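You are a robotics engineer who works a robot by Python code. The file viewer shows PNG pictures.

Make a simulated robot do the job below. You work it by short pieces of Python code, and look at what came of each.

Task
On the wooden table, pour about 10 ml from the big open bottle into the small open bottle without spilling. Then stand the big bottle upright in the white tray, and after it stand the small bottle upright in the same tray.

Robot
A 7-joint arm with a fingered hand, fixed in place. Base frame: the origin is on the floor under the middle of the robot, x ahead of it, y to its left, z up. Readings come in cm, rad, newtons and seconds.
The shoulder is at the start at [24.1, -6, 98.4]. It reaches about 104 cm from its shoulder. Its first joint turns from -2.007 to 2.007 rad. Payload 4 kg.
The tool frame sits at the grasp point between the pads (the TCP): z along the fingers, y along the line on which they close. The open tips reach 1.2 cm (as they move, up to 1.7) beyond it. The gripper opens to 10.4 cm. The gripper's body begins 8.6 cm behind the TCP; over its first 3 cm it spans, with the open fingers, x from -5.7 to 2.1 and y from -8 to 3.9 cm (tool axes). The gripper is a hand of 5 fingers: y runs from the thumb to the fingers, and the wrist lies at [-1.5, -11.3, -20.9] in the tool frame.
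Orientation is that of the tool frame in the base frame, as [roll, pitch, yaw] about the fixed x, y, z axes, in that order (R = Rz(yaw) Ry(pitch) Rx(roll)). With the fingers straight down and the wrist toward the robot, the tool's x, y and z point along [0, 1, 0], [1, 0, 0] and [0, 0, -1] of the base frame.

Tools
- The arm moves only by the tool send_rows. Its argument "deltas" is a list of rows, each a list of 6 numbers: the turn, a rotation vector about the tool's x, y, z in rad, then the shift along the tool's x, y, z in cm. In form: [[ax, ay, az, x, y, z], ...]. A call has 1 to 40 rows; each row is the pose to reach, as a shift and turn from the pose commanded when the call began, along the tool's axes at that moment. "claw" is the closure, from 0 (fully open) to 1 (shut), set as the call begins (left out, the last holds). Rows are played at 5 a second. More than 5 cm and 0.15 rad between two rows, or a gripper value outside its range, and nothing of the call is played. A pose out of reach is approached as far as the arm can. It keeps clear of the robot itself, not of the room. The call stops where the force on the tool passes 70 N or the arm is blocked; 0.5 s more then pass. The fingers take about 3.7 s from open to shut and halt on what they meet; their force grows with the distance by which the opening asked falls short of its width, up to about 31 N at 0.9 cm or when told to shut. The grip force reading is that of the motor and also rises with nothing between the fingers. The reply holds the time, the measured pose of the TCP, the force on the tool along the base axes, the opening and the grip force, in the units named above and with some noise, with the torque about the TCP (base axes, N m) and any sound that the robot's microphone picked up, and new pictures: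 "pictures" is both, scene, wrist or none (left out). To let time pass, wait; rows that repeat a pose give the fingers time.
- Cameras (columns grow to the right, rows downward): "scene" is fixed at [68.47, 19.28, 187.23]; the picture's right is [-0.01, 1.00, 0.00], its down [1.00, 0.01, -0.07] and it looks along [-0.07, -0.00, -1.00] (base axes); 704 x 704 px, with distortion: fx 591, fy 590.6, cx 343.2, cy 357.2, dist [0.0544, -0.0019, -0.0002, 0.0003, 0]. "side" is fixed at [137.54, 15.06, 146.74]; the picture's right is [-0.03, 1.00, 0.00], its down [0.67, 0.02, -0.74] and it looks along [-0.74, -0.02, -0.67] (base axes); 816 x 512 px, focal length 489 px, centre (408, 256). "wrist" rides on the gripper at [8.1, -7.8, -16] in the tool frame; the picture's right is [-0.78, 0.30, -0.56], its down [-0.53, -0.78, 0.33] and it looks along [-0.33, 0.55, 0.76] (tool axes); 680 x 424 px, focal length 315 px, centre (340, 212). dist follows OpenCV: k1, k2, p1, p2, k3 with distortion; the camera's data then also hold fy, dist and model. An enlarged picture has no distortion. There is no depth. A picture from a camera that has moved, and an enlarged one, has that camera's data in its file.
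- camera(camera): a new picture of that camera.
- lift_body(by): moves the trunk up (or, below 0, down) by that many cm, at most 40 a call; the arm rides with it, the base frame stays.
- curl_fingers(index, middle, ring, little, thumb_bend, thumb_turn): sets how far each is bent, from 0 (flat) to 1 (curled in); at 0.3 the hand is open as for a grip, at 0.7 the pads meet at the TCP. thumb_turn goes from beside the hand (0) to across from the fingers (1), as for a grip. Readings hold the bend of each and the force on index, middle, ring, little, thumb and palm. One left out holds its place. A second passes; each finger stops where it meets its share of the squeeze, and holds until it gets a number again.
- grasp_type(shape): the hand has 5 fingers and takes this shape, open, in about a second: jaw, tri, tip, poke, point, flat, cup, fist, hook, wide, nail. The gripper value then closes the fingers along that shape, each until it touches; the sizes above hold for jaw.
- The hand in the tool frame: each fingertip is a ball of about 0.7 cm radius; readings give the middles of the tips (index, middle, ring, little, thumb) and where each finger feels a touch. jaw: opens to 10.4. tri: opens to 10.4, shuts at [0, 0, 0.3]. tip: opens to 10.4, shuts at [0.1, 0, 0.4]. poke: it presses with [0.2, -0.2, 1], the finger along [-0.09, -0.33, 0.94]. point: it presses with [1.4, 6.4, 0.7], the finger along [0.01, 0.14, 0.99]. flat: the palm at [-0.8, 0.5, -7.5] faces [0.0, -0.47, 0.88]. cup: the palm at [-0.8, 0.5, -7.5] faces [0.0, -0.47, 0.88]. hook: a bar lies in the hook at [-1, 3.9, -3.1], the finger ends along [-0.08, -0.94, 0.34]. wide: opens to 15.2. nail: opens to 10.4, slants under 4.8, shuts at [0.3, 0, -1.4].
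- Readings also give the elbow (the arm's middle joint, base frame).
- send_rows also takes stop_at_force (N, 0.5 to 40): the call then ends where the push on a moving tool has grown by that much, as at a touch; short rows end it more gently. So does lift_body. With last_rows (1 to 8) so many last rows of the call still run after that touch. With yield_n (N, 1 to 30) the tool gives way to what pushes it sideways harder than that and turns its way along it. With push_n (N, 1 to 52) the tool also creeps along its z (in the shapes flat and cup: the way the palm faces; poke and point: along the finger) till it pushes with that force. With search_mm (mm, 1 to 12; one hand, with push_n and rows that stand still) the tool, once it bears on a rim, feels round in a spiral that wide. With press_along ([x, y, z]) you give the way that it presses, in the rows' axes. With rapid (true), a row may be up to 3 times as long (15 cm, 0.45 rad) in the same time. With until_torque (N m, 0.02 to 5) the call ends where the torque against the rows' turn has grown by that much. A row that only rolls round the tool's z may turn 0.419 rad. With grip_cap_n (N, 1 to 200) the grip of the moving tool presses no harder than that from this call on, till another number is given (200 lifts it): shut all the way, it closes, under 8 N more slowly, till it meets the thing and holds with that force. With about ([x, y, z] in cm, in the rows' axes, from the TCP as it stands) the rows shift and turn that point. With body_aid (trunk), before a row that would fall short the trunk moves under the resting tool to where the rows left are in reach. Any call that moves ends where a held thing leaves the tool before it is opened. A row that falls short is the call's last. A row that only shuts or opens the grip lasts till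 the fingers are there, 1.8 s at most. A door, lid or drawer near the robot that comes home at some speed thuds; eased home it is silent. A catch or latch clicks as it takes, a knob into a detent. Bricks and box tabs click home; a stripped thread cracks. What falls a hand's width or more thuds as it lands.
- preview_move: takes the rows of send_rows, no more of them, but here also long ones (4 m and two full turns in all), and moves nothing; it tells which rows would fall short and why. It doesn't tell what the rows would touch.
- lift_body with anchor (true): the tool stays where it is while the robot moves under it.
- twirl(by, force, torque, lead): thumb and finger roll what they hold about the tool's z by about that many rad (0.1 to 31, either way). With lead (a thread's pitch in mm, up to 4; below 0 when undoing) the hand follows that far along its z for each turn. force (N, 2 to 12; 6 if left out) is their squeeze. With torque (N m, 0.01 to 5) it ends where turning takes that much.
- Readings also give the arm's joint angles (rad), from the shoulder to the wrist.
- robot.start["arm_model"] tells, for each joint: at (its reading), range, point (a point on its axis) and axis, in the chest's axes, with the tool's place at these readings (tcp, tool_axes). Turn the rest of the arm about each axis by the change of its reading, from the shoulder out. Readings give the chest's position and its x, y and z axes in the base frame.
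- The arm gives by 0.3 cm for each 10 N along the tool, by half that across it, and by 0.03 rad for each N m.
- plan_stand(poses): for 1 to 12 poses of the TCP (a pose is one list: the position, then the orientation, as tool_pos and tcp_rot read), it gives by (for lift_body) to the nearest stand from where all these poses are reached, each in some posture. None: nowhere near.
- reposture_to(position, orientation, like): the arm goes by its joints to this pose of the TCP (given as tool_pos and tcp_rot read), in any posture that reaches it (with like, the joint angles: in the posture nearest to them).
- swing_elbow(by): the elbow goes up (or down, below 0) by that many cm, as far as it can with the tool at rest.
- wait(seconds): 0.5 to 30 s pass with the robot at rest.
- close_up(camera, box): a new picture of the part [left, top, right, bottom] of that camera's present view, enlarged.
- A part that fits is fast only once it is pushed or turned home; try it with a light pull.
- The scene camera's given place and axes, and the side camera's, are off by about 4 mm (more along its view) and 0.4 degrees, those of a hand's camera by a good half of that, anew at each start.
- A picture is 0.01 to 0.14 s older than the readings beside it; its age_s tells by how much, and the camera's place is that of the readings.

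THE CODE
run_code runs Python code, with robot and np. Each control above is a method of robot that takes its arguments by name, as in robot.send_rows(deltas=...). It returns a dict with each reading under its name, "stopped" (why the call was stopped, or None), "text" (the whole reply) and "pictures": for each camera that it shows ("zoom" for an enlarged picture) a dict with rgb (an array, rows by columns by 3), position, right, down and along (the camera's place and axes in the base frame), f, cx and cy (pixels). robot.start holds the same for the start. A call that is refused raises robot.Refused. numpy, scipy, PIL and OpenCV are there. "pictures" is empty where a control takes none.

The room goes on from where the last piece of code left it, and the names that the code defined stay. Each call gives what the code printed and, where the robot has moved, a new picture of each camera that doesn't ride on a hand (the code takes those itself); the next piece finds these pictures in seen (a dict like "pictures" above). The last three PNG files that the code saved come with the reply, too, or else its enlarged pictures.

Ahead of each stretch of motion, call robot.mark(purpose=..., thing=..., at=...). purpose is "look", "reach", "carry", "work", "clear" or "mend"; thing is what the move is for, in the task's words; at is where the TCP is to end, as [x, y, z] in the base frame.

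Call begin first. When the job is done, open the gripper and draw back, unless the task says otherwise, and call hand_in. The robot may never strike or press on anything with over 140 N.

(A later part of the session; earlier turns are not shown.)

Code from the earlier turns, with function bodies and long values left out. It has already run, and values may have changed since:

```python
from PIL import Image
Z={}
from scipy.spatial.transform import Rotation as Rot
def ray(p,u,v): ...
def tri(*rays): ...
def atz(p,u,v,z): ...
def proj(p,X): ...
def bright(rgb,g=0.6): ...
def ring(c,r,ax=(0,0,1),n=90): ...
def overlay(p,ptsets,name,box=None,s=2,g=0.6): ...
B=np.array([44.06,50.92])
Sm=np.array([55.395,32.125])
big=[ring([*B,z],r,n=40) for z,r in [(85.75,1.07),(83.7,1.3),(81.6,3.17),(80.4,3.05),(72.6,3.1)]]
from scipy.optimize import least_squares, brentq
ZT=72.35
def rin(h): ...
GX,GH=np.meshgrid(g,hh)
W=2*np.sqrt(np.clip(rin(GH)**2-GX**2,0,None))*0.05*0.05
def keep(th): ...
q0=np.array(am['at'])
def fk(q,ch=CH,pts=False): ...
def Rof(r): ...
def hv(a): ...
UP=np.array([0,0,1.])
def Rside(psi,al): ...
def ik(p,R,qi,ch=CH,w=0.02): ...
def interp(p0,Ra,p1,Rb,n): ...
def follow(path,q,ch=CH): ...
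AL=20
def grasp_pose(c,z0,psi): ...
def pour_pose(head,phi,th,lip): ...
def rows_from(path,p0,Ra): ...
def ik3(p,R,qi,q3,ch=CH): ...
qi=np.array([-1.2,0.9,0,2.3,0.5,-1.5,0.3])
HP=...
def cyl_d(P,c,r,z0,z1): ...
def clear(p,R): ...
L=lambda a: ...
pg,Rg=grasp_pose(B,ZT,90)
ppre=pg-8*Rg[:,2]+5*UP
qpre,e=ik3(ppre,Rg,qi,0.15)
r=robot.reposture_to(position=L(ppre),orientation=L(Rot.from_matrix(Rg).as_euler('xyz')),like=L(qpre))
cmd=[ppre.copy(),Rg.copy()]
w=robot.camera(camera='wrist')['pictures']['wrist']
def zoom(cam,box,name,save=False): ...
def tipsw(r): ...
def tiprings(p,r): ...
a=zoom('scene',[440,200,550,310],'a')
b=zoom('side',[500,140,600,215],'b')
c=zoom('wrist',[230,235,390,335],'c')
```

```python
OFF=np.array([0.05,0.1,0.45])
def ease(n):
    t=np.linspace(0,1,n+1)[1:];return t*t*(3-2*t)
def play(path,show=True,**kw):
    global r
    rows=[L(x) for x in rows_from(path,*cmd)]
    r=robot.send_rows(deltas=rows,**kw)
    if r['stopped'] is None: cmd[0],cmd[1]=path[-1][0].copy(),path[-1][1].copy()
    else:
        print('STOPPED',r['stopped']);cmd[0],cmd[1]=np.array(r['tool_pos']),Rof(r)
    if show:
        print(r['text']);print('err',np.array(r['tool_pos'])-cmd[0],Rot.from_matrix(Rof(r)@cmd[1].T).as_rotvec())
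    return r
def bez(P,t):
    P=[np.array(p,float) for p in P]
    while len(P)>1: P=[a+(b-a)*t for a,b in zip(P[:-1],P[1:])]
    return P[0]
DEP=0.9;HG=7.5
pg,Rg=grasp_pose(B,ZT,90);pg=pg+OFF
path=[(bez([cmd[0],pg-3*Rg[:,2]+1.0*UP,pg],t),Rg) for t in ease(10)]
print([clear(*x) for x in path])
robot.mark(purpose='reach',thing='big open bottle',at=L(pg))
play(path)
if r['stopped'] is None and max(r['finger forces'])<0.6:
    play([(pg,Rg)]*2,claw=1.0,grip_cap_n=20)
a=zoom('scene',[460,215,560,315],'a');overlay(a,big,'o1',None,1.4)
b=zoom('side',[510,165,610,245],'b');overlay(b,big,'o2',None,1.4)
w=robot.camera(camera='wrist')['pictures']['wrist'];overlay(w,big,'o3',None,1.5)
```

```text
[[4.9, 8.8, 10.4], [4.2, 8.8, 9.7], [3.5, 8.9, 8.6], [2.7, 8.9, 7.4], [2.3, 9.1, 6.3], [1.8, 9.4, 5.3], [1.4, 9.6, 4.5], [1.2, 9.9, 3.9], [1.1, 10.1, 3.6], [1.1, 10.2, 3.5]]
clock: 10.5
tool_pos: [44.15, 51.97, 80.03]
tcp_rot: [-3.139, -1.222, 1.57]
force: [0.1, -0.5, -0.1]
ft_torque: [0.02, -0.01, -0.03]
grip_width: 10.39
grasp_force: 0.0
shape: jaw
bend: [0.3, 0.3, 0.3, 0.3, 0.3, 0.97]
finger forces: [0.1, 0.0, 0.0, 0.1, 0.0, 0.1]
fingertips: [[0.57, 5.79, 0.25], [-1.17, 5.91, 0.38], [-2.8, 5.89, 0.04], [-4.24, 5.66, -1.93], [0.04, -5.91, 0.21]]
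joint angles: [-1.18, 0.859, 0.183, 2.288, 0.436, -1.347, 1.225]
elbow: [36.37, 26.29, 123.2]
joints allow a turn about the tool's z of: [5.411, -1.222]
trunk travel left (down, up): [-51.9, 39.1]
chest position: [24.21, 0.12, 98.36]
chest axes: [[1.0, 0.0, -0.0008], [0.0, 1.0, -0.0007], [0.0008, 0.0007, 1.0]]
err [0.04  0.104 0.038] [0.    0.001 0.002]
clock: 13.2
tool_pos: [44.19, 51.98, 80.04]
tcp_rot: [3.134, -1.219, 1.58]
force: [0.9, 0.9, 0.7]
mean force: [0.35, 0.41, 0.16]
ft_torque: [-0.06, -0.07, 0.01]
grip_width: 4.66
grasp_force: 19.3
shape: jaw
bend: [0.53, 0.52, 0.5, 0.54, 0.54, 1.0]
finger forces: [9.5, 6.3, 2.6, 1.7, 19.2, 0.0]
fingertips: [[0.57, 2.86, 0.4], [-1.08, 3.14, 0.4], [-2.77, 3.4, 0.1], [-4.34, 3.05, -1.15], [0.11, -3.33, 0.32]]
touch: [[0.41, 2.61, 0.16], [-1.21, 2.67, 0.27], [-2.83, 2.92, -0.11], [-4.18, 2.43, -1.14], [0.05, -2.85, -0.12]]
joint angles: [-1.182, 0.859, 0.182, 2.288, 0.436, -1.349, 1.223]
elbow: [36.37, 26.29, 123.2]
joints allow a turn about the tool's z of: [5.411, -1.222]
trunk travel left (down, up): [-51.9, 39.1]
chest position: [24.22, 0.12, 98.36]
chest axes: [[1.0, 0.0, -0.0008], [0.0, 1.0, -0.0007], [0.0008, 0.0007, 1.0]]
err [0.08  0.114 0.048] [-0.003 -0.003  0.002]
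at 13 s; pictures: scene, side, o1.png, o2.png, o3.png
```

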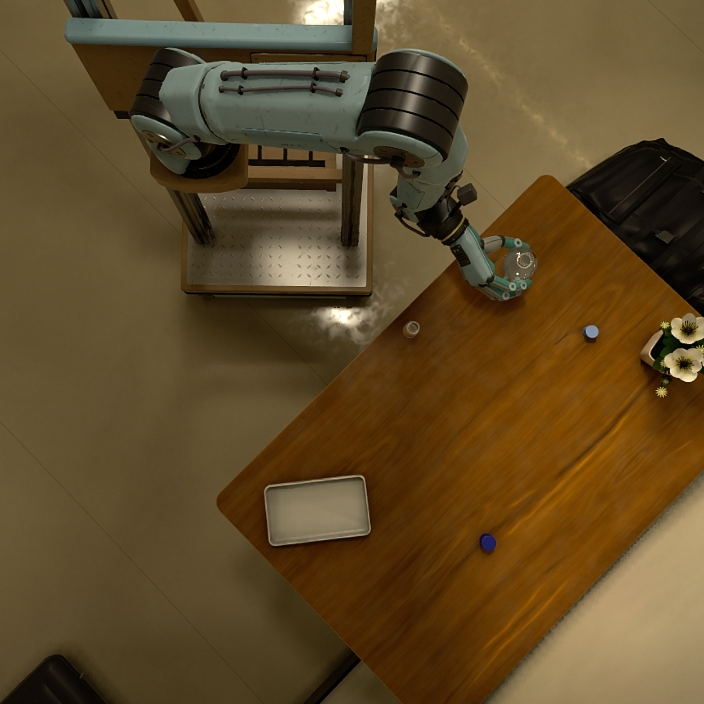

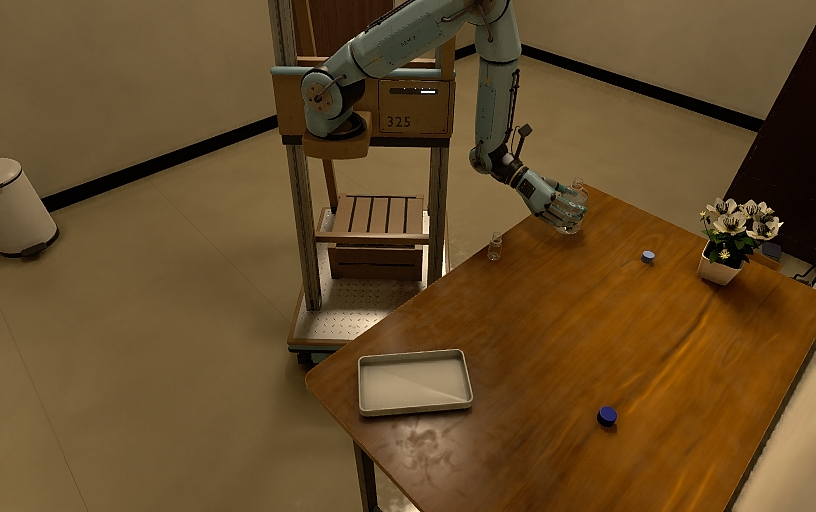

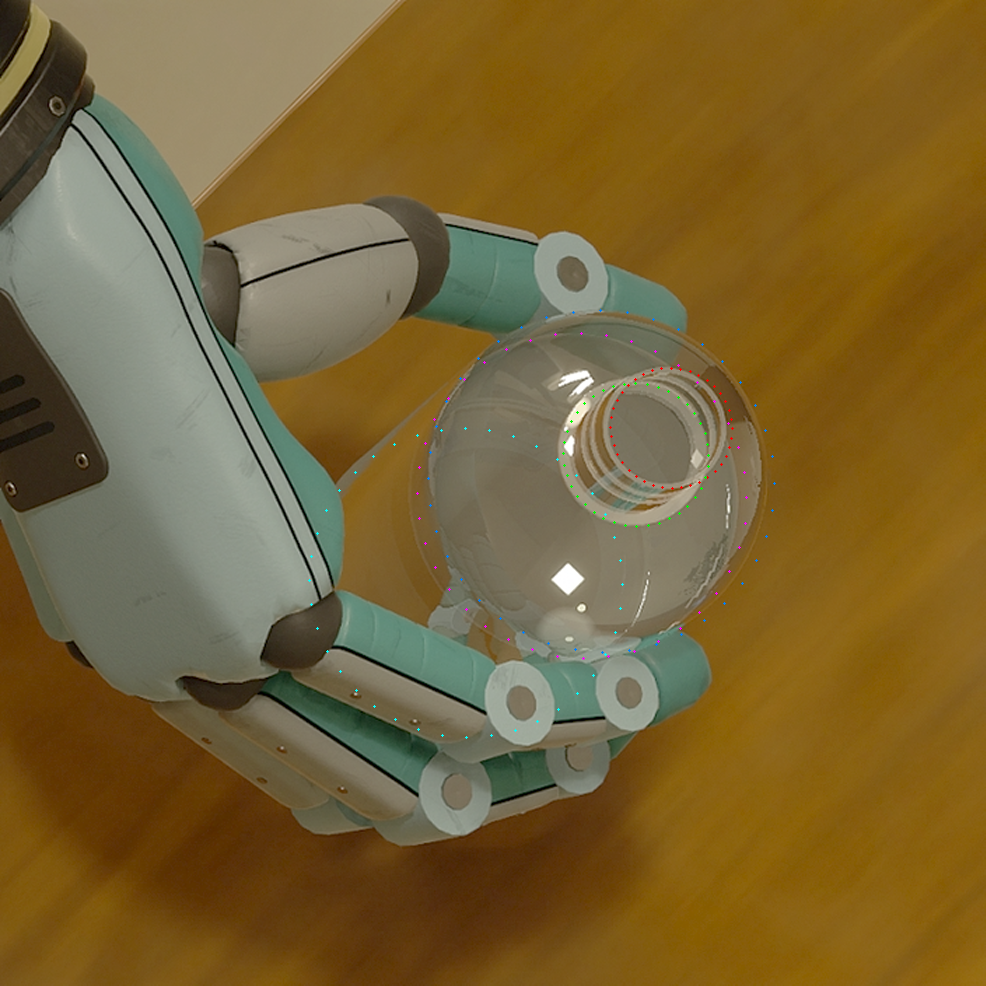

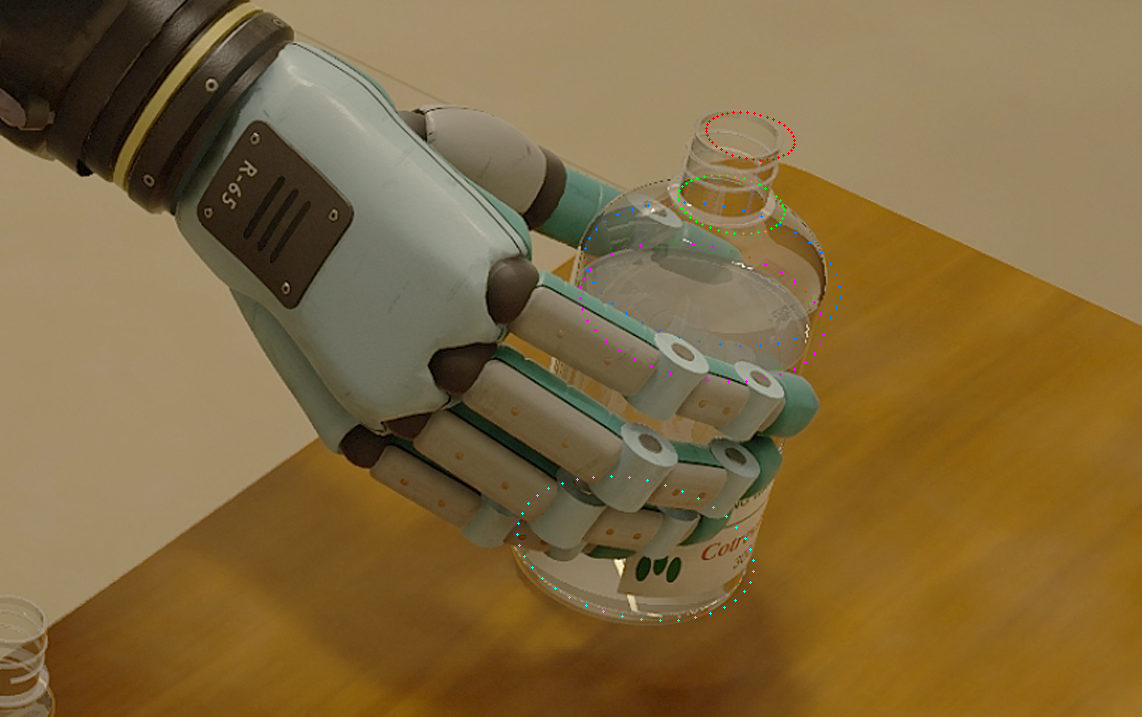

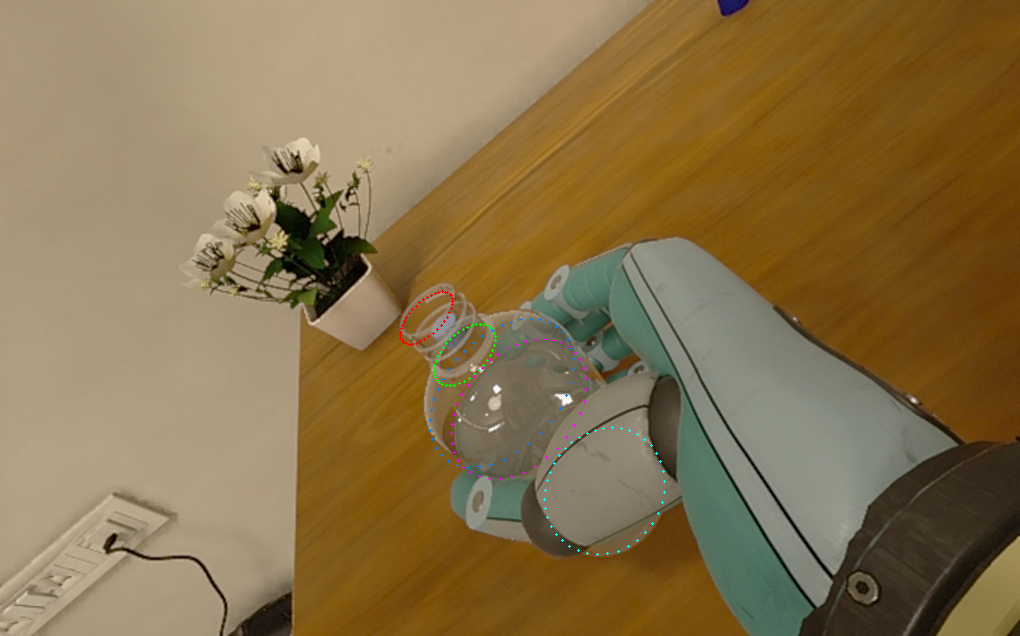

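```python
grasp_r=r
pm,Rm=np.array(r['tool_pos']),Rof(r)
zoom('wrist',[230,170,344,241],'wm0')
mouth_t=cmd[1].T@(np.array([44.04,50.80,85.75])+OFF-pm)
axis_t=cmd[1].T@UP
print(mouth_t,axis_t)
def rout(h):
    s=np.clip((h-9.4)/2.1,0,1);return 1.07+(3.15-1.07)*np.sqrt(1-s**2)**1.2+(0.23 if 11.3<h<11.7 else 0)
def bottle_pts(p,R,hs=(0,2,4,6,8,9.4,10.2,10.9,11.5,12.5,13.4),n=24):
    m=p+R@mouth_t;ax=R@axis_t
    return np.vstack([ring(m-ax*(13.4-h),rout(h),ax,n) for h in hs])
def bclear(p,R):
    P=bottle_pts(p-OFF,R)
    return round(float(min(cyl_d(P,Sm,1.41,ZT,77.3).min(),cyl_d(P,Sm,0.98,ZT,79).min())),2),round(float(P[:,2].min()-ZT),2)
HEAD,PHI=90,45
p1,R1=pour_pose(HEAD,PHI,58,np.array([Sm[0],Sm[1]-0.3,83.8])+OFF)
print(p1)
def sm(t,a,b): t=np.clip((t-a)/(b-a),0,1);return t*t*(3-2*t)
path=[]
for t in ease(30):
    psi=90+(HEAD-PHI-90)*sm(t,0.08,0.8);th=58*sm(t,0.2,1.15)/sm(1,0.2,1.15)
    R=Rot.from_rotvec(np.cross(UP,hv(psi+PHI))*np.radians(th)).as_matrix()@Rside(psi,AL)
    p=bez([cmd[0],cmd[0]+[0,0,14],np.array([53,42,95]),p1+[0,0,8],p1],t)
    path.append((p,R))
q=np.array(r['joint angles'])
for p,R in path:
    q,e=ik(p,R,q);print(p,bclear(p,R),clear(p-OFF,R)[1:],q,round(e,2))
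print(robot.preview_move(deltas=[L(x) for x in rows_from(path,*cmd)])['text'])
```

```text
[ 5.419 -0.1   -3.122] [ 0.94  -0.    -0.342]
[56.279 26.501 81.305]
[44.111 51.865 80.174] (17.24, 0.13) [10.1, 3.2] [-1.181  0.857  0.183  2.289  0.439 -1.348  1.225] 0.0
[44.119 51.856 80.693] (17.23, 0.65) [10.2, 3.7] [-1.18   0.843  0.185  2.294  0.442 -1.339  1.221] 0.0
[44.151 51.82  81.5  ] (17.18, 1.46) [10.3, 4.5] [-1.178  0.821  0.187  2.302  0.445 -1.326  1.216] 0.0
[44.229 51.728 82.532] (17.06, 2.49) [10.5, 5.5] [-1.175  0.793  0.188  2.312  0.448 -1.308  1.21 ] 0.0
[44.38  51.548 83.723] (16.83, 3.68) [10.7, 6.7] [-1.169  0.76   0.19   2.324  0.45  -1.288  1.204] 0.0
[44.624 51.246 85.001] (16.45, 4.96) [10.9, 8.0] [-1.163  0.723  0.191  2.338  0.453 -1.266  1.198] 0.0
[44.979 50.79  86.298] (15.93, 6.26) [10.9, 9.3] [-1.157  0.686  0.192  2.352  0.468 -1.245  1.191] 0.0
[45.454 50.152 87.551] (15.32, 7.51) [11.0, 10.6] [-1.154  0.649  0.193  2.367  0.495 -1.227  1.184] 0.0
[46.051 49.311 88.701] (14.57, 8.66) [11.0, 11.7] [-1.153  0.614  0.193  2.383  0.539 -1.214  1.174] 0.0
[46.761 48.258 89.701] (13.56, 9.63) [11.1, 12.8] [-1.159  0.58   0.192  2.397  0.602 -1.205  1.152] 0.0
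[47.567 46.993 90.514] (12.24, 10.39) [10.7, 13.8] [-1.17   0.55   0.188  2.409  0.684 -1.198  1.114] 0.0
[48.448 45.529 91.114] (10.76, 10.91) [10.4, 14.6] [-1.185  0.523  0.182  2.418  0.783 -1.196  1.06 ] 0.0
[49.374 43.89  91.485] (9.21, 11.2) [10.0, 15.3] [-1.202  0.503  0.175  2.422  0.893 -1.2    0.991] 0.0
[50.317 42.112 91.622] (7.76, 11.26) [9.6, 15.9] [-1.219  0.489  0.167  2.423  1.007 -1.21   0.911] 0.0
[51.247 40.24  91.531] (6.61, 11.1) [9.6, 16.3] [-1.232  0.483  0.159  2.419  1.119 -1.225  0.826] 0.0
[52.134 38.326 91.225] (5.76, 10.78) [9.8, 16.0] [-1.241  0.484  0.151  2.414  1.22  -1.244  0.739] 0.0
[52.956 36.426 90.725] (4.51, 10.32) [10.0, 15.2] [-1.246  0.491  0.142  2.408  1.308 -1.264  0.656] 0.0
[53.693 34.596 90.059] (3.24, 9.73) [10.1, 14.2] [-1.246  0.503  0.132  2.403  1.378 -1.284  0.581] 0.0
[54.333 32.891 89.258] (2.56, 9.05) [8.2, 13.1] [-1.244  0.52   0.121  2.402  1.428 -1.301  0.515] 0.0
[54.87  31.355 88.357] (3.03, 8.32) [6.4, 11.9] [-1.24   0.539  0.11   2.405  1.458 -1.314  0.46 ] 0.0
[55.304 30.025 87.391] (3.82, 7.54) [4.9, 10.7] [-1.236  0.561  0.099  2.412  1.469 -1.324  0.417] 0.0
[55.64  28.922 86.396] (4.15, 6.76) [3.6, 9.5] [-1.232  0.585  0.089  2.422  1.465 -1.332  0.386] 0.0
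[55.887 28.055 85.409] (4.15, 5.97) [2.7, 8.4] [-1.231  0.611  0.08   2.427  1.462 -1.34   0.362] 0.0
[56.058 27.414 84.464] (3.96, 5.21) [2.2, 7.3] [-1.231  0.637  0.072  2.429  1.46  -1.348  0.343] 0.0
[56.168 26.978 83.593] (3.42, 4.5) [2.1, 6.3] [-1.231  0.663  0.067  2.427  1.459 -1.355  0.328] 0.0
[56.232 26.711 82.826] (2.93, 3.87) [2.2, 5.5] [-1.233  0.686  0.063  2.422  1.46  -1.361  0.317] 0.0
[56.264 26.572 82.19 ] (2.42, 3.34) [2.3, 4.8] [-1.235  0.706  0.06   2.417  1.461 -1.366  0.309] 0.0
[56.276 26.516 81.711] (2.09, 2.93) [2.4, 4.3] [-1.236  0.721  0.059  2.412  1.463 -1.369  0.304] 0.0
[56.279 26.502 81.41 ] (1.91, 2.67) [2.4, 4.0] [-1.237  0.73   0.058  2.408  1.464 -1.371  0.3  ] 0.0
[56.279 26.501 81.305] (1.82, 2.59) [2.5, 3.9] [-1.238  0.733  0.058  2.407  1.464 -1.372  0.299] 0.0
every row is in reach
fingertips at the last pose, as now bent (base frame): [[58.7, 26.0, 82.9], [58.5, 24.3, 82.5], [58.0, 22.6, 82.5], [56.6, 21.3, 82.7], [54.2, 27.8, 79.1]]
at 13 s; pictures: scene, side, 029_zoom.png
```

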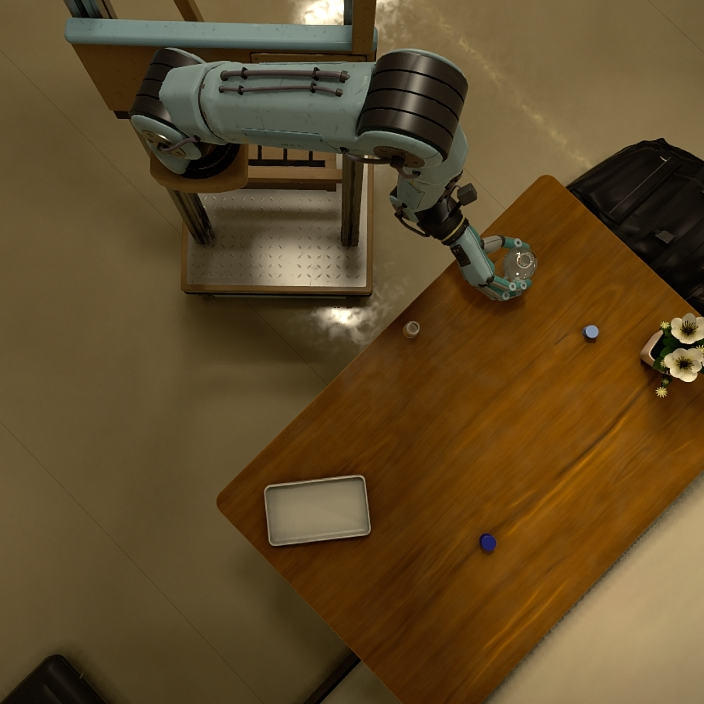

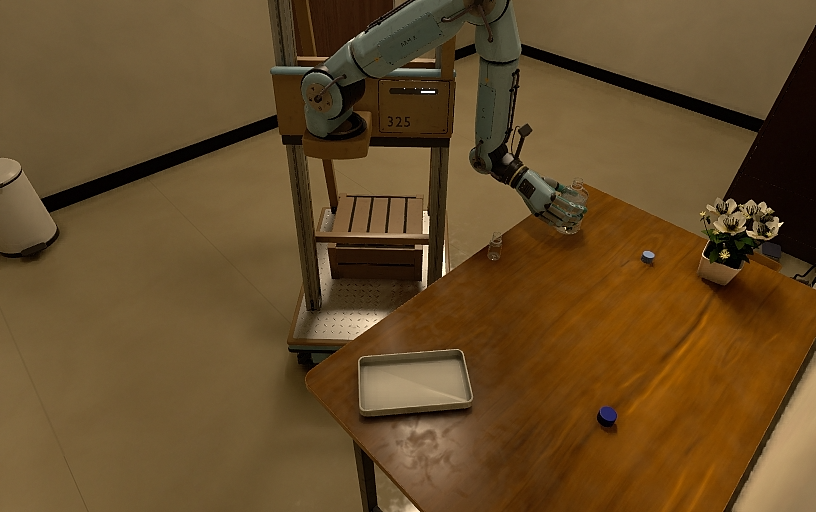

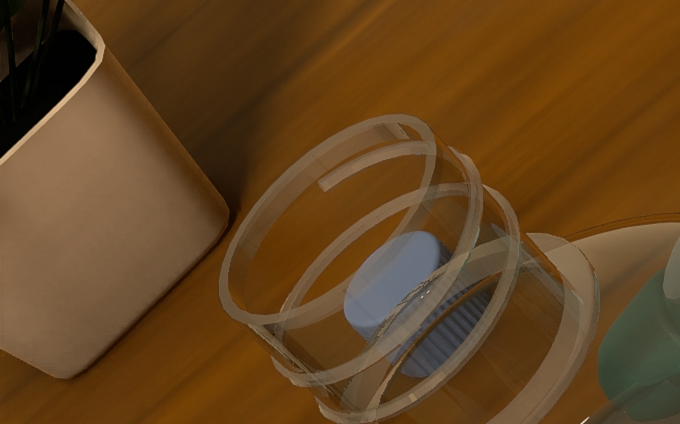

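```python
path=[]
for t in ease(32):
    psi=90+(HEAD-PHI-90)*sm(t,0.08,0.8);th=58*sm(t,0.2,1.15)/sm(1,0.2,1.15)
    R=Rot.from_rotvec(np.cross(UP,hv(psi+PHI))*np.radians(th)).as_matrix()@Rside(psi,AL)
    p=bez([cmd[0],cmd[0]+[0,0,14],np.array([52,41,96]),p1+[0,0,9.5],p1],t)
    path.append((p,R))
print(min(bclear(*x)[0] for x in path[:26]))
robot.mark(purpose='carry',thing='big open bottle',at=L(p1))
play(path)
def rims():
    p,R=np.array(r['tool_pos']),Rof(r)
    return [ring(p+R@mouth_t-OFF,1.07,R@axis_t,40),ring([*Sm,79.0],0.91,n=40),ring(p+R@(mouth_t-13.2*axis_t)-OFF,3.1,R@axis_t,60)]
a=zoom('scene',[335,275,440,380],'a');overlay(a,rims(),'o1',None,1.4)
b=zoom('side',[425,195,535,270],'b');overlay(b,rims(),'o2',None,1.4)
w=robot.camera(camera='wrist')['pictures']['wrist'];overlay(w,rims(),'o3',None,1.5)
```

```text
3.58
clock: 19.9
tool_pos: [56.2, 26.39, 81.37]
tcp_rot: [2.464, -0.301, 1.318]
force: [-0.4, -0.3, -2.2]
ft_torque: [0.03, -0.01, -0.01]
grip_width: 4.54
grasp_force: 19.8
shape: jaw
bend: [0.54, 0.52, 0.5, 0.55, 0.55, 1.0]
finger forces: [9.0, 5.2, 2.3, 1.6, 20.3, 0.0]
fingertips: [[0.57, 2.86, 0.4], [-1.08, 3.14, 0.4], [-2.84, 3.35, 0.08], [-4.27, 2.92, -1.23], [-0.02, -3.4, 0.31]]
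touch: [[0.49, 2.5, 0.11], [-1.25, 2.53, 0.33], [-2.8, 2.82, -0.18], [-4.21, 2.53, -1.12], [-0.17, -2.93, -0.17]]
joint angles: [-1.237, 0.733, 0.061, 2.41, 1.463, -1.379, 0.305]
elbow: [34.05, 23.83, 127.21]
joints allow a turn about the tool's z of: [3.84, -0.524]
trunk travel left (down, up): [-51.9, 39.1]
chest position: [24.21, 0.11, 98.4]
chest axes: [[1.0, 0.0, -0.0008], [0.0, 1.0, -0.0006], [0.0008, 0.0006, 1.0]]
err [-0.079 -0.111  0.065] [ 0.004 -0.001  0.003]
at 20 s; pictures: scene, side, o1.png, o2.png, o3.png
```

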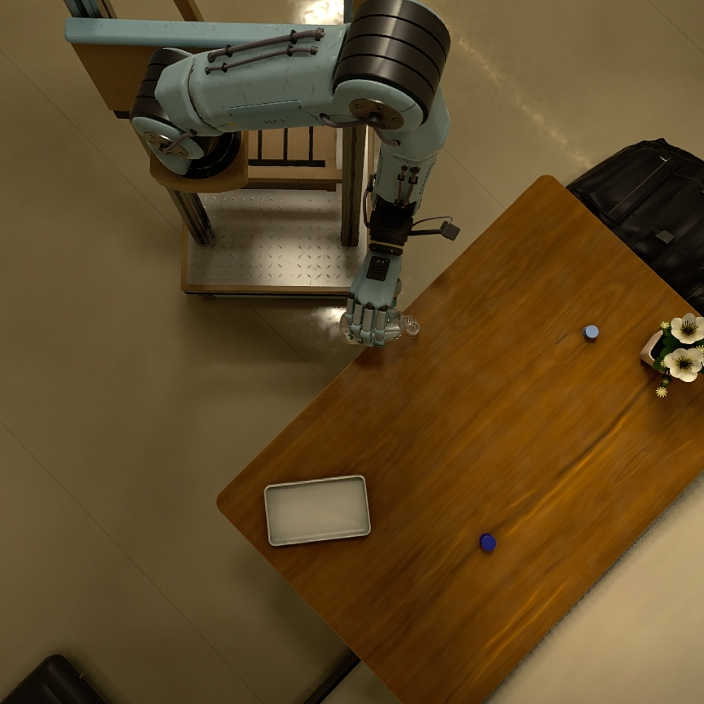

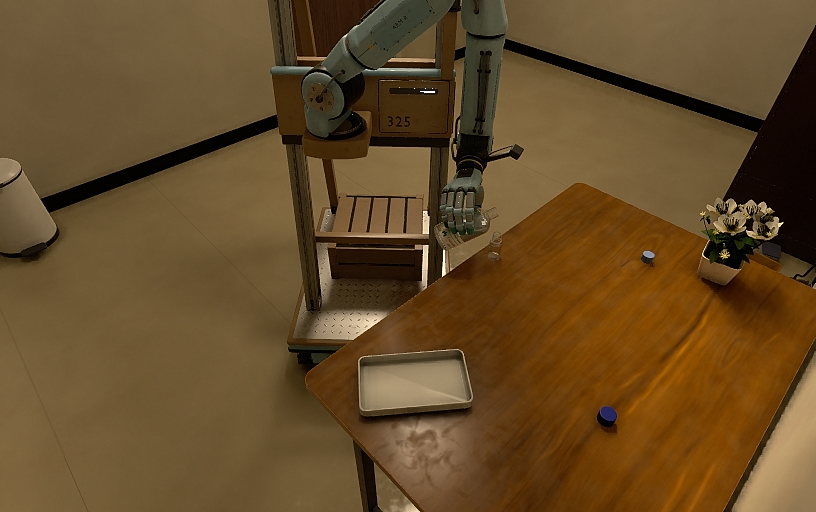

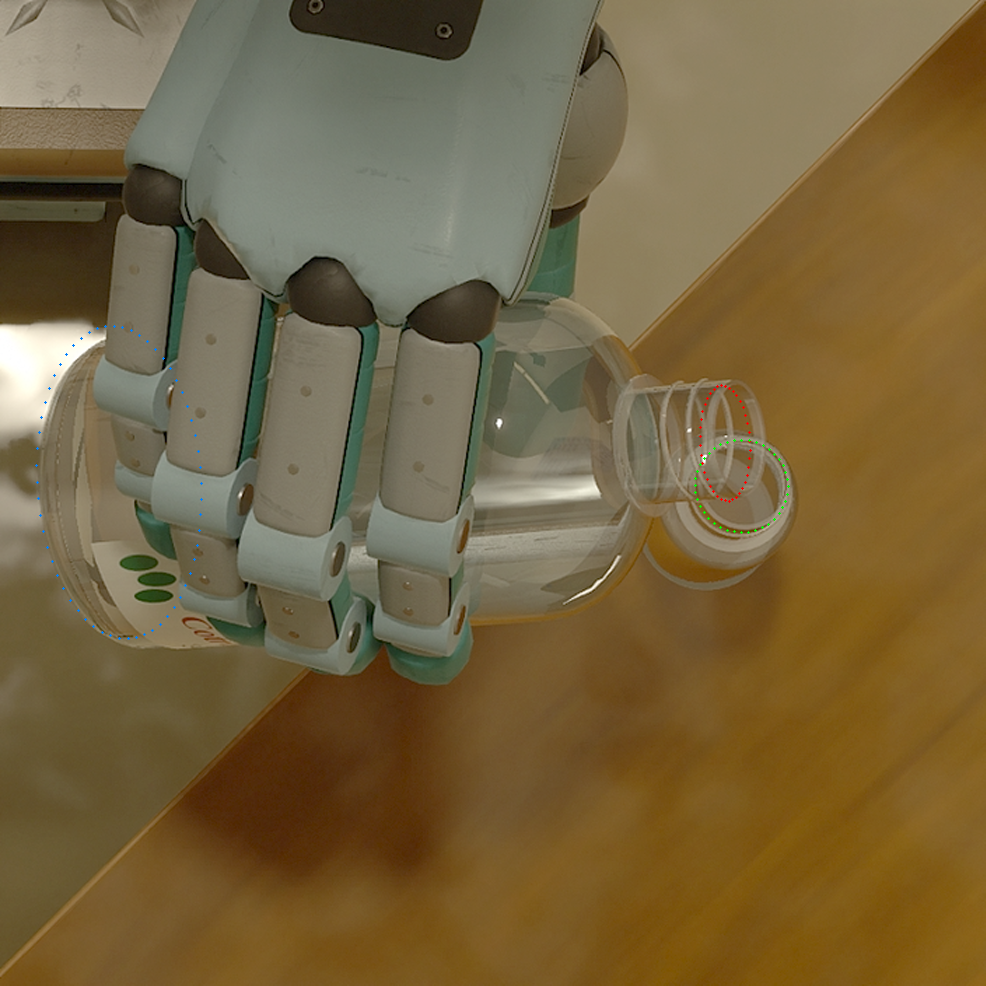

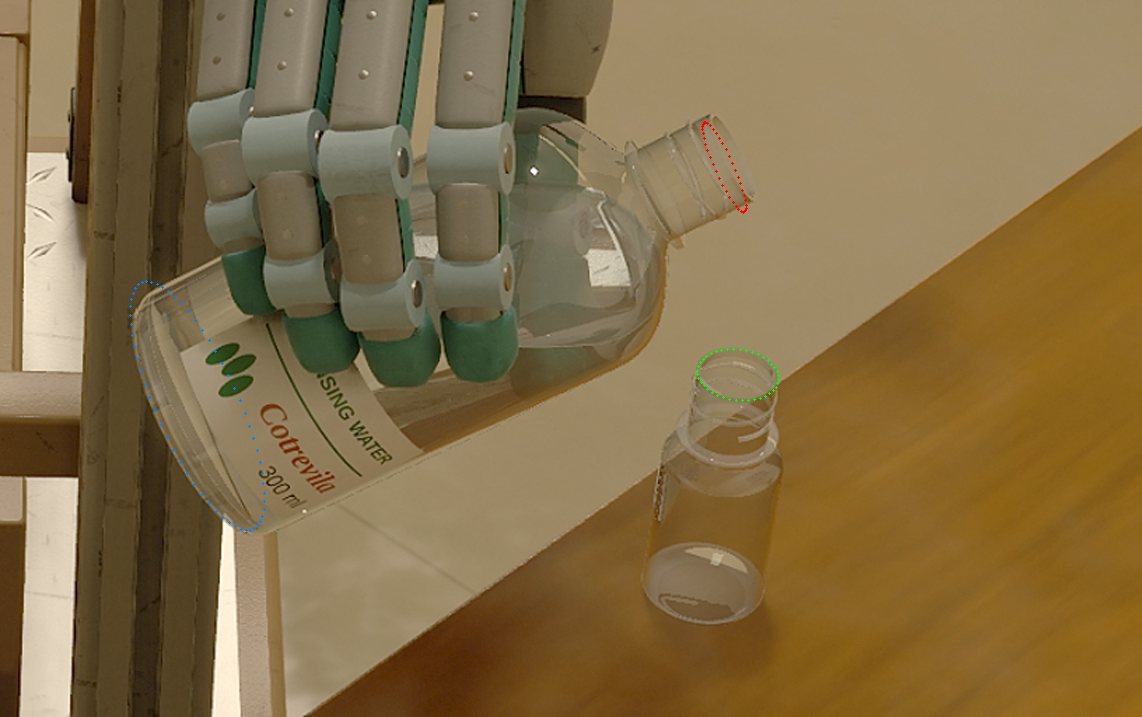

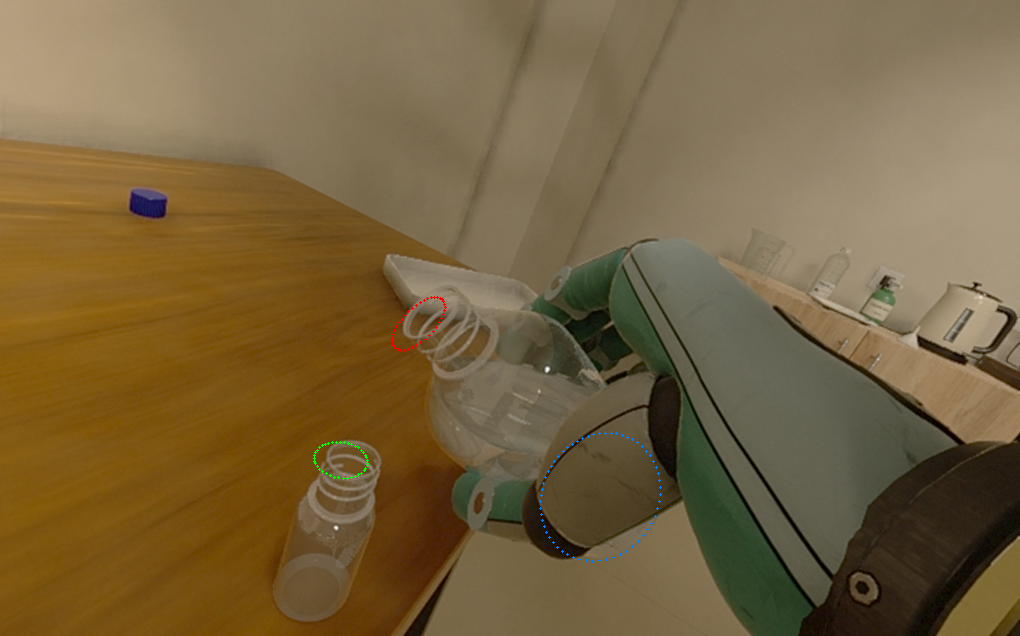

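```python
M,e=tri(ray(a,738.5/1.4,439/1.4),ray(b,734/1.4,157.5/1.4));print(M,e)
Bo,e=tri(ray(a,126/1.4,490/1.4),ray(b,199/1.4,408/1.4));print(Bo,e)
ax=(M-Bo)/np.linalg.norm(M-Bo);print(np.linalg.norm(M-Bo),np.degrees(np.arccos(ax[2])),np.degrees(np.arctan2(ax[1],ax[0])))
pm,Rm=np.array(r['tool_pos']),Rof(r)
print('pred',pm+Rm@mouth_t-OFF)
a2=zoom('scene',[390,303,434,347],'a2');b2=zoom('side',[460,200,532,245],'b2');c2=zoom('wrist',[130,180,400,424],'c2')
sets=[ring(M,1.07,ax,30),ring([*Sm,79.0],0.91,n=30),ring(M-1.9*ax,1.3,ax,30)]
overlay(a2,sets,'o1',None,1.4);overlay(b2,sets,'o2',None,1.4);overlay(c2,sets,'o3',[150,0,550,424],2.4)
```

```text
[55.256 31.343 85.016] [0.014, 0.014]
[55.505 20.023 77.804] [0.046, 0.046]
13.424558336491515 57.50423575694905 91.25658713515502
pred [55.298 31.13  84.789]
at 20 s; pictures: o1.png, o2.png, o3.png
```

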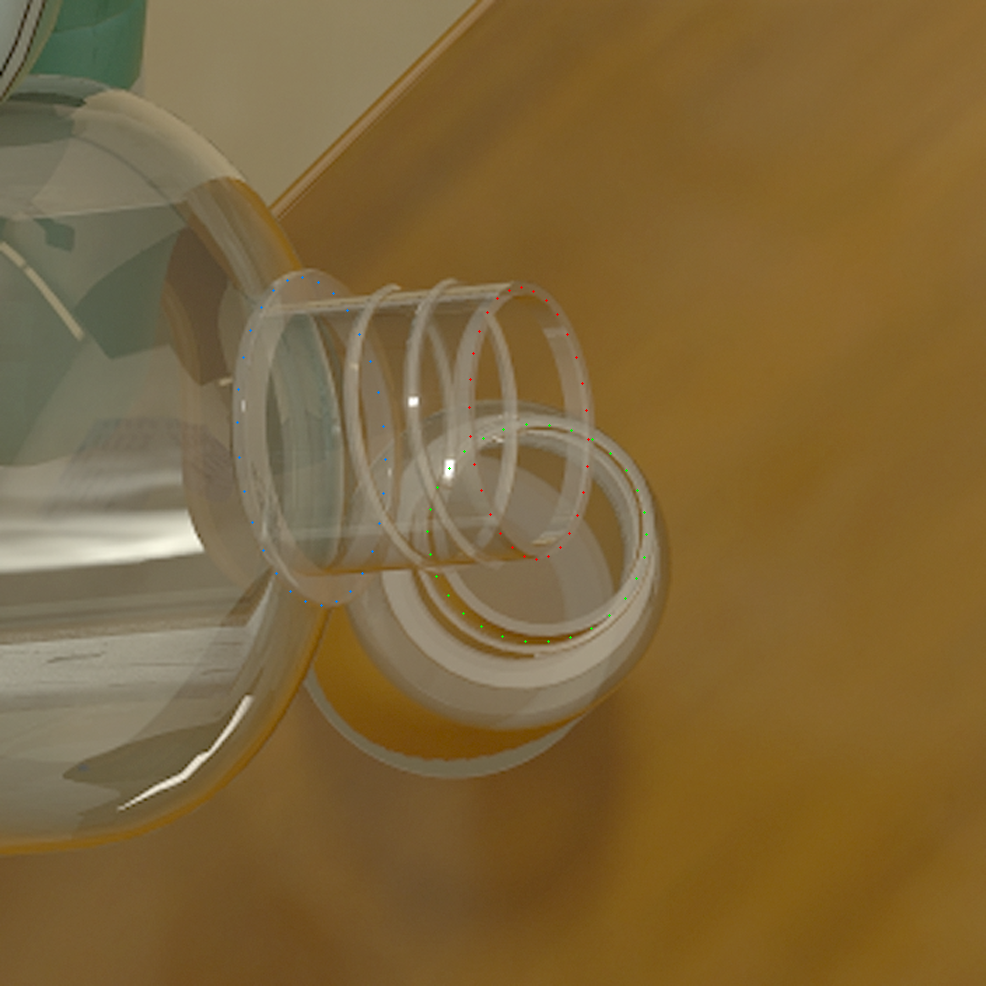

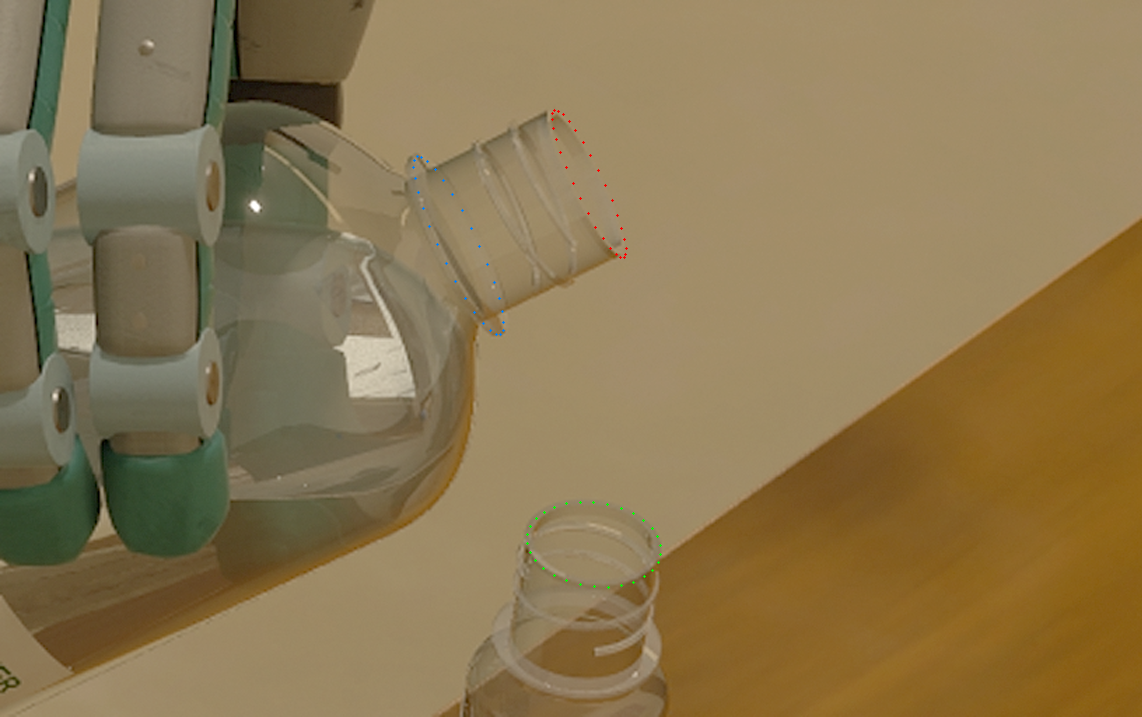

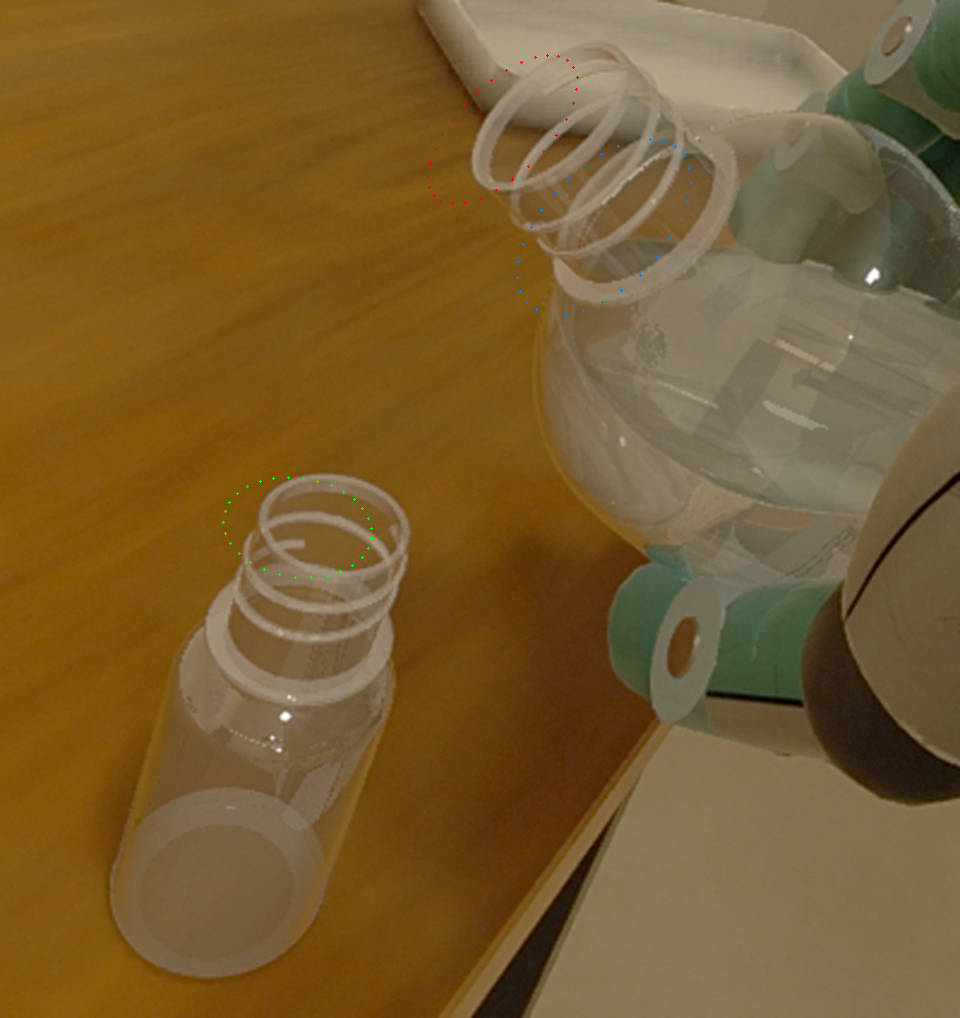

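```python
M=M+np.array([0,-0.03,0])
def level(V,th):
    zz=(GH-13.4)*np.cos(th)-GX*np.sin(th)
    return brentq(lambda z:(W/(1+np.exp(np.clip((zz-z)/0.01,-50,50)))).sum()-V,-15,3)
def surf(M,ax,z):
    d=np.array([ax[0],ax[1],0]);d/=np.linalg.norm(d);s=np.cross(UP,d);th=np.arccos(ax[2]);dn=d*np.cos(th)-UP*np.sin(th)
    P=[]
    for h in np.arange(0.25,13.4,0.12):
        x=((h-13.4)*np.cos(th)-z)/np.sin(th);rr=float(rin(h))
        if abs(x)<rr:
            for sg in (1,-1):P.append(M+ax*(h-13.4)+dn*x+sg*s*np.sqrt(rr*rr-x*x))
    return np.array(P)
th=np.arccos(ax[2])
print([level(V,th) for V in (200,222,244)])
def fitcam(p,pairs):
    def mk(x):
        q=dict(p);q['position']=np.array(p['position'])+x[:3];R=Rot.from_rotvec(x[3:]).as_matrix()
        for k in('right','down','along'):q[k]=R@np.array(p[k])
        return q
    def res(x):
        q=mk(x);return np.r_[np.concatenate([proj(q,X)[0]-uv for X,uv in pairs]),x[:3]/0.5,x[3:]/0.008]
    s=least_squares(res,np.zeros(6));print('cam fit',s.x,s.fun[:2*len(pairs)]);return mk(s.x)
cv=lambda u,v:np.array([u/2.4+150,v/2.4])
c3=fitcam(c2,[(M,cv(551,116)),(np.array([*Sm,79.0]),cv(334,528)),(np.array([*Sm,72.55]),cv(218,880))])
sets=[surf(M,ax,level(222,th)),ring(M,1.07,ax,30),ring([*Sm,79.0],0.91,n=30),ring([*Sm,72.55],1.41,n=30),ring([*Sm,77.2],1.13,n=30)]
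overlay(c3,sets,'o1',[150,0,680,424],2.2);overlay(b,sets,'o2',None,1.4)
```

```text
[-3.3235977734089626, -2.8546468979775055, -2.337673202378168]
cam fit [ 0.546  0.27  -0.403  0.001  0.004  0.001] [-0.377  0.463  0.5   -1.026 -0.165  0.581]
at 20 s; pictures: o1.png, o2.png
```

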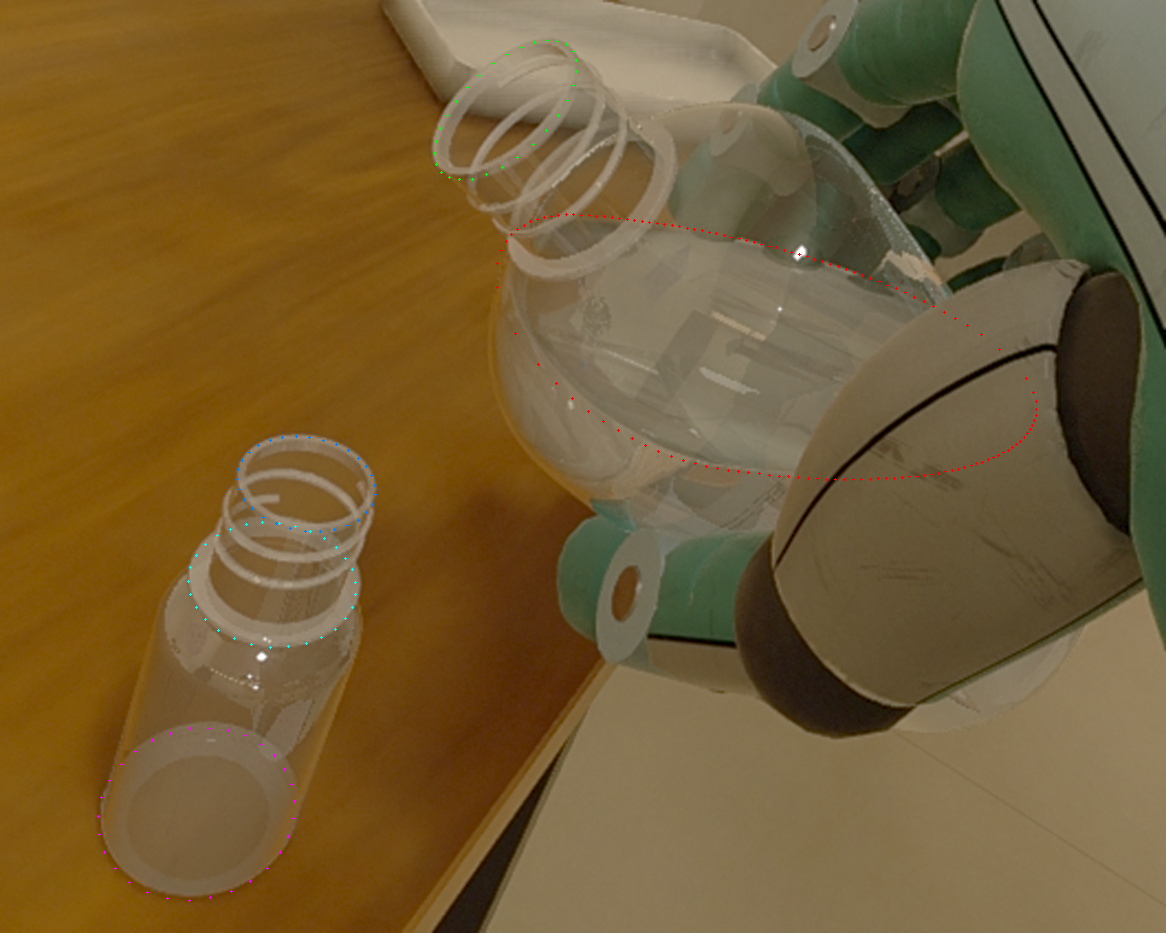

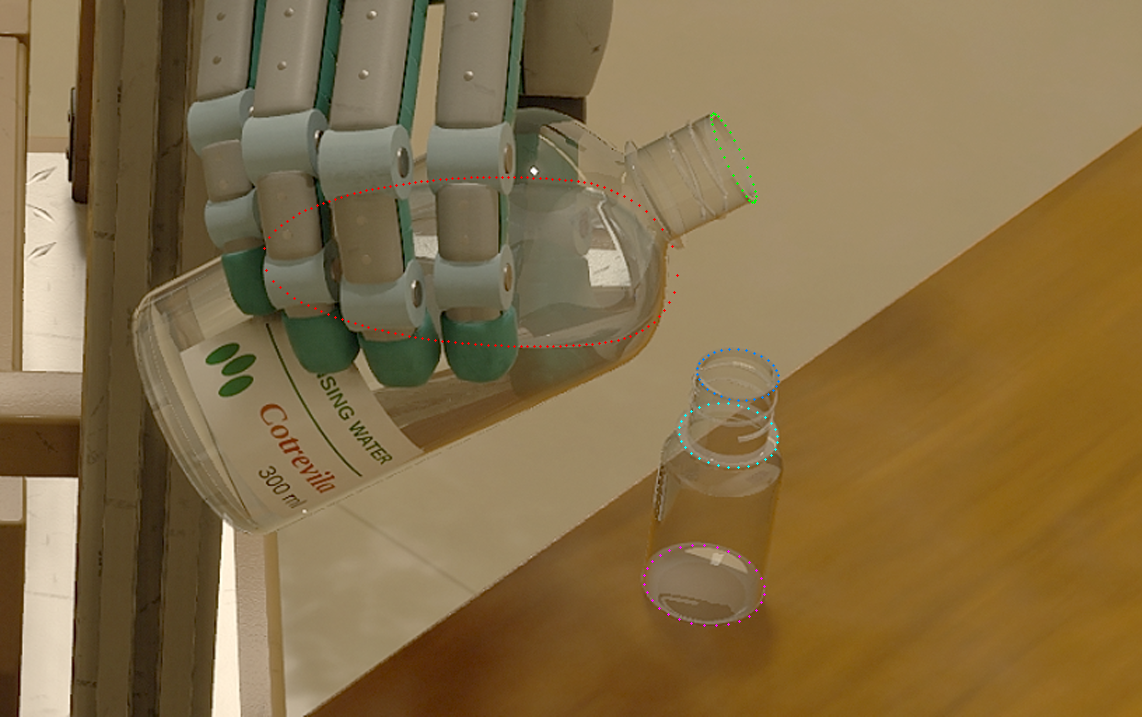

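```python
def lipof(M,ax):
    d=np.array([ax[0],ax[1],0]);d/=np.linalg.norm(d);th=np.arccos(ax[2])
    return M+1.07*(d*np.cos(th)-UP*np.sin(th)),d,np.degrees(th)
def setbottle(M,ax):
    global mouth_t,axis_t
    mouth_t=cmd[1].T@(M+OFF-cmd[0]);axis_t=cmd[1].T@ax
def getbottle(): return cmd[0]+cmd[1]@mouth_t-OFF,cmd[1]@axis_t
def tiltpath(th1,lip1,ts,tz=None):
    M,ax=getbottle();lip,d,th=lipof(M,ax);out=[]
    if lip1 is None: lip1=lip
    for i,t in enumerate(ts):
        R=Rot.from_rotvec(np.cross(UP,d)*np.radians(th1-th)*t).as_matrix()
        u=t if tz is None else tz[i]
        out.append((lip+OFF+(lip1-lip)*u+R@(cmd[0]-lip-OFF),R@cmd[1]))
    return out
setbottle(M,ax);print(lipof(M,ax))
Sm=np.array([55.38,32.15])
path=tiltpath(70.5,np.array([Sm[0],Sm[1]-0.25,79.9]),ease(12))
print([(bclear(*x),clear(x[0]-OFF,x[1])[1:]) for x in path])
robot.mark(purpose='work',thing='big open bottle, pour into the small open bottle',at=L(path[-1][0]))
play(path)
def look3():
    global a2,b2,c2
    M,ax=getbottle()
    a2=zoom('scene',[390,303,434,347],'a2');b2=zoom('side',[460,218,532,263],'b2');c2=zoom('wrist',[150,180,370,330],'c2')
    sets=[ring(M,1.07,ax,30),ring([*Sm,79.0],0.91,n=30),ring(M-1.9*ax,1.3,ax,30)]
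    overlay(a2,sets,'o1',None,1.4);overlay(b2,sets,'o2',[200,0,650,512],2);overlay(c2,[],'o3',[100,0,560,424],2.4)
look3()
```

```text
(array([55.244, 31.888, 84.113]), array([-0.022,  1.   ,  0.   ]), np.float64(57.50423575694905))
[((1.93, 2.77), [2.5, 3.8]), ((1.82, 2.67), [2.5, 3.6]), ((1.61, 2.52), [2.6, 3.3]), ((1.41, 2.33), [2.7, 3.0]), ((1.29, 2.13), [2.9, 2.6]), ((1.16, 1.91), [3.0, 2.2]), ((1.01, 1.71), [3.1, 1.7]), ((1.05, 1.52), [3.3, 1.4]), ((1.1, 1.36), [3.4, 1.0]), ((0.9, 1.23), [3.5, 0.8]), ((0.69, 1.15), [3.5, 0.6]), ((0.61, 1.12), [3.5, 0.5])]
clock: 22.5
tool_pos: [56.31, 25.81, 78.51]
tcp_rot: [2.402, -0.082, 1.33]
force: [0.4, -0.1, -2.1]
ft_torque: [0.03, 0.0, 0.05]
grip_width: 4.5
grasp_force: 20.2
shape: jaw
bend: [0.54, 0.52, 0.51, 0.55, 0.55, 0.99]
finger forces: [9.5, 6.0, 1.9, 0.7, 20.9, 0.0]
fingertips: [[0.61, 2.82, 0.4], [-1.18, 2.98, 0.42], [-2.65, 3.27, 0.04], [-4.27, 2.92, -1.23], [0.22, -3.46, 0.26]]
touch: [[0.51, 2.5, 0.12], [-1.17, 2.57, 0.3], [-2.83, 2.79, -0.15], [-4.23, 2.42, -1.12], [0.05, -2.99, -0.24]]
joint angles: [-1.257, 0.833, 0.045, 2.351, 1.506, -1.422, 0.124]
elbow: [34.45, 26.39, 123.9]
joints allow a turn about the tool's z of: [4.189, -0.698]
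trunk travel left (down, up): [-51.9, 39.1]
chest position: [24.21, 0.12, 98.4]
chest axes: [[1.0, 0.0, -0.0008], [0.0, 1.0, -0.0007], [0.0008, 0.0007, 1.0]]
err [-0.119 -0.112  0.096] [ 0.003 -0.001  0.003]
at 23 s; pictures: scene, side, o1.png, o2.png, o3.png
```

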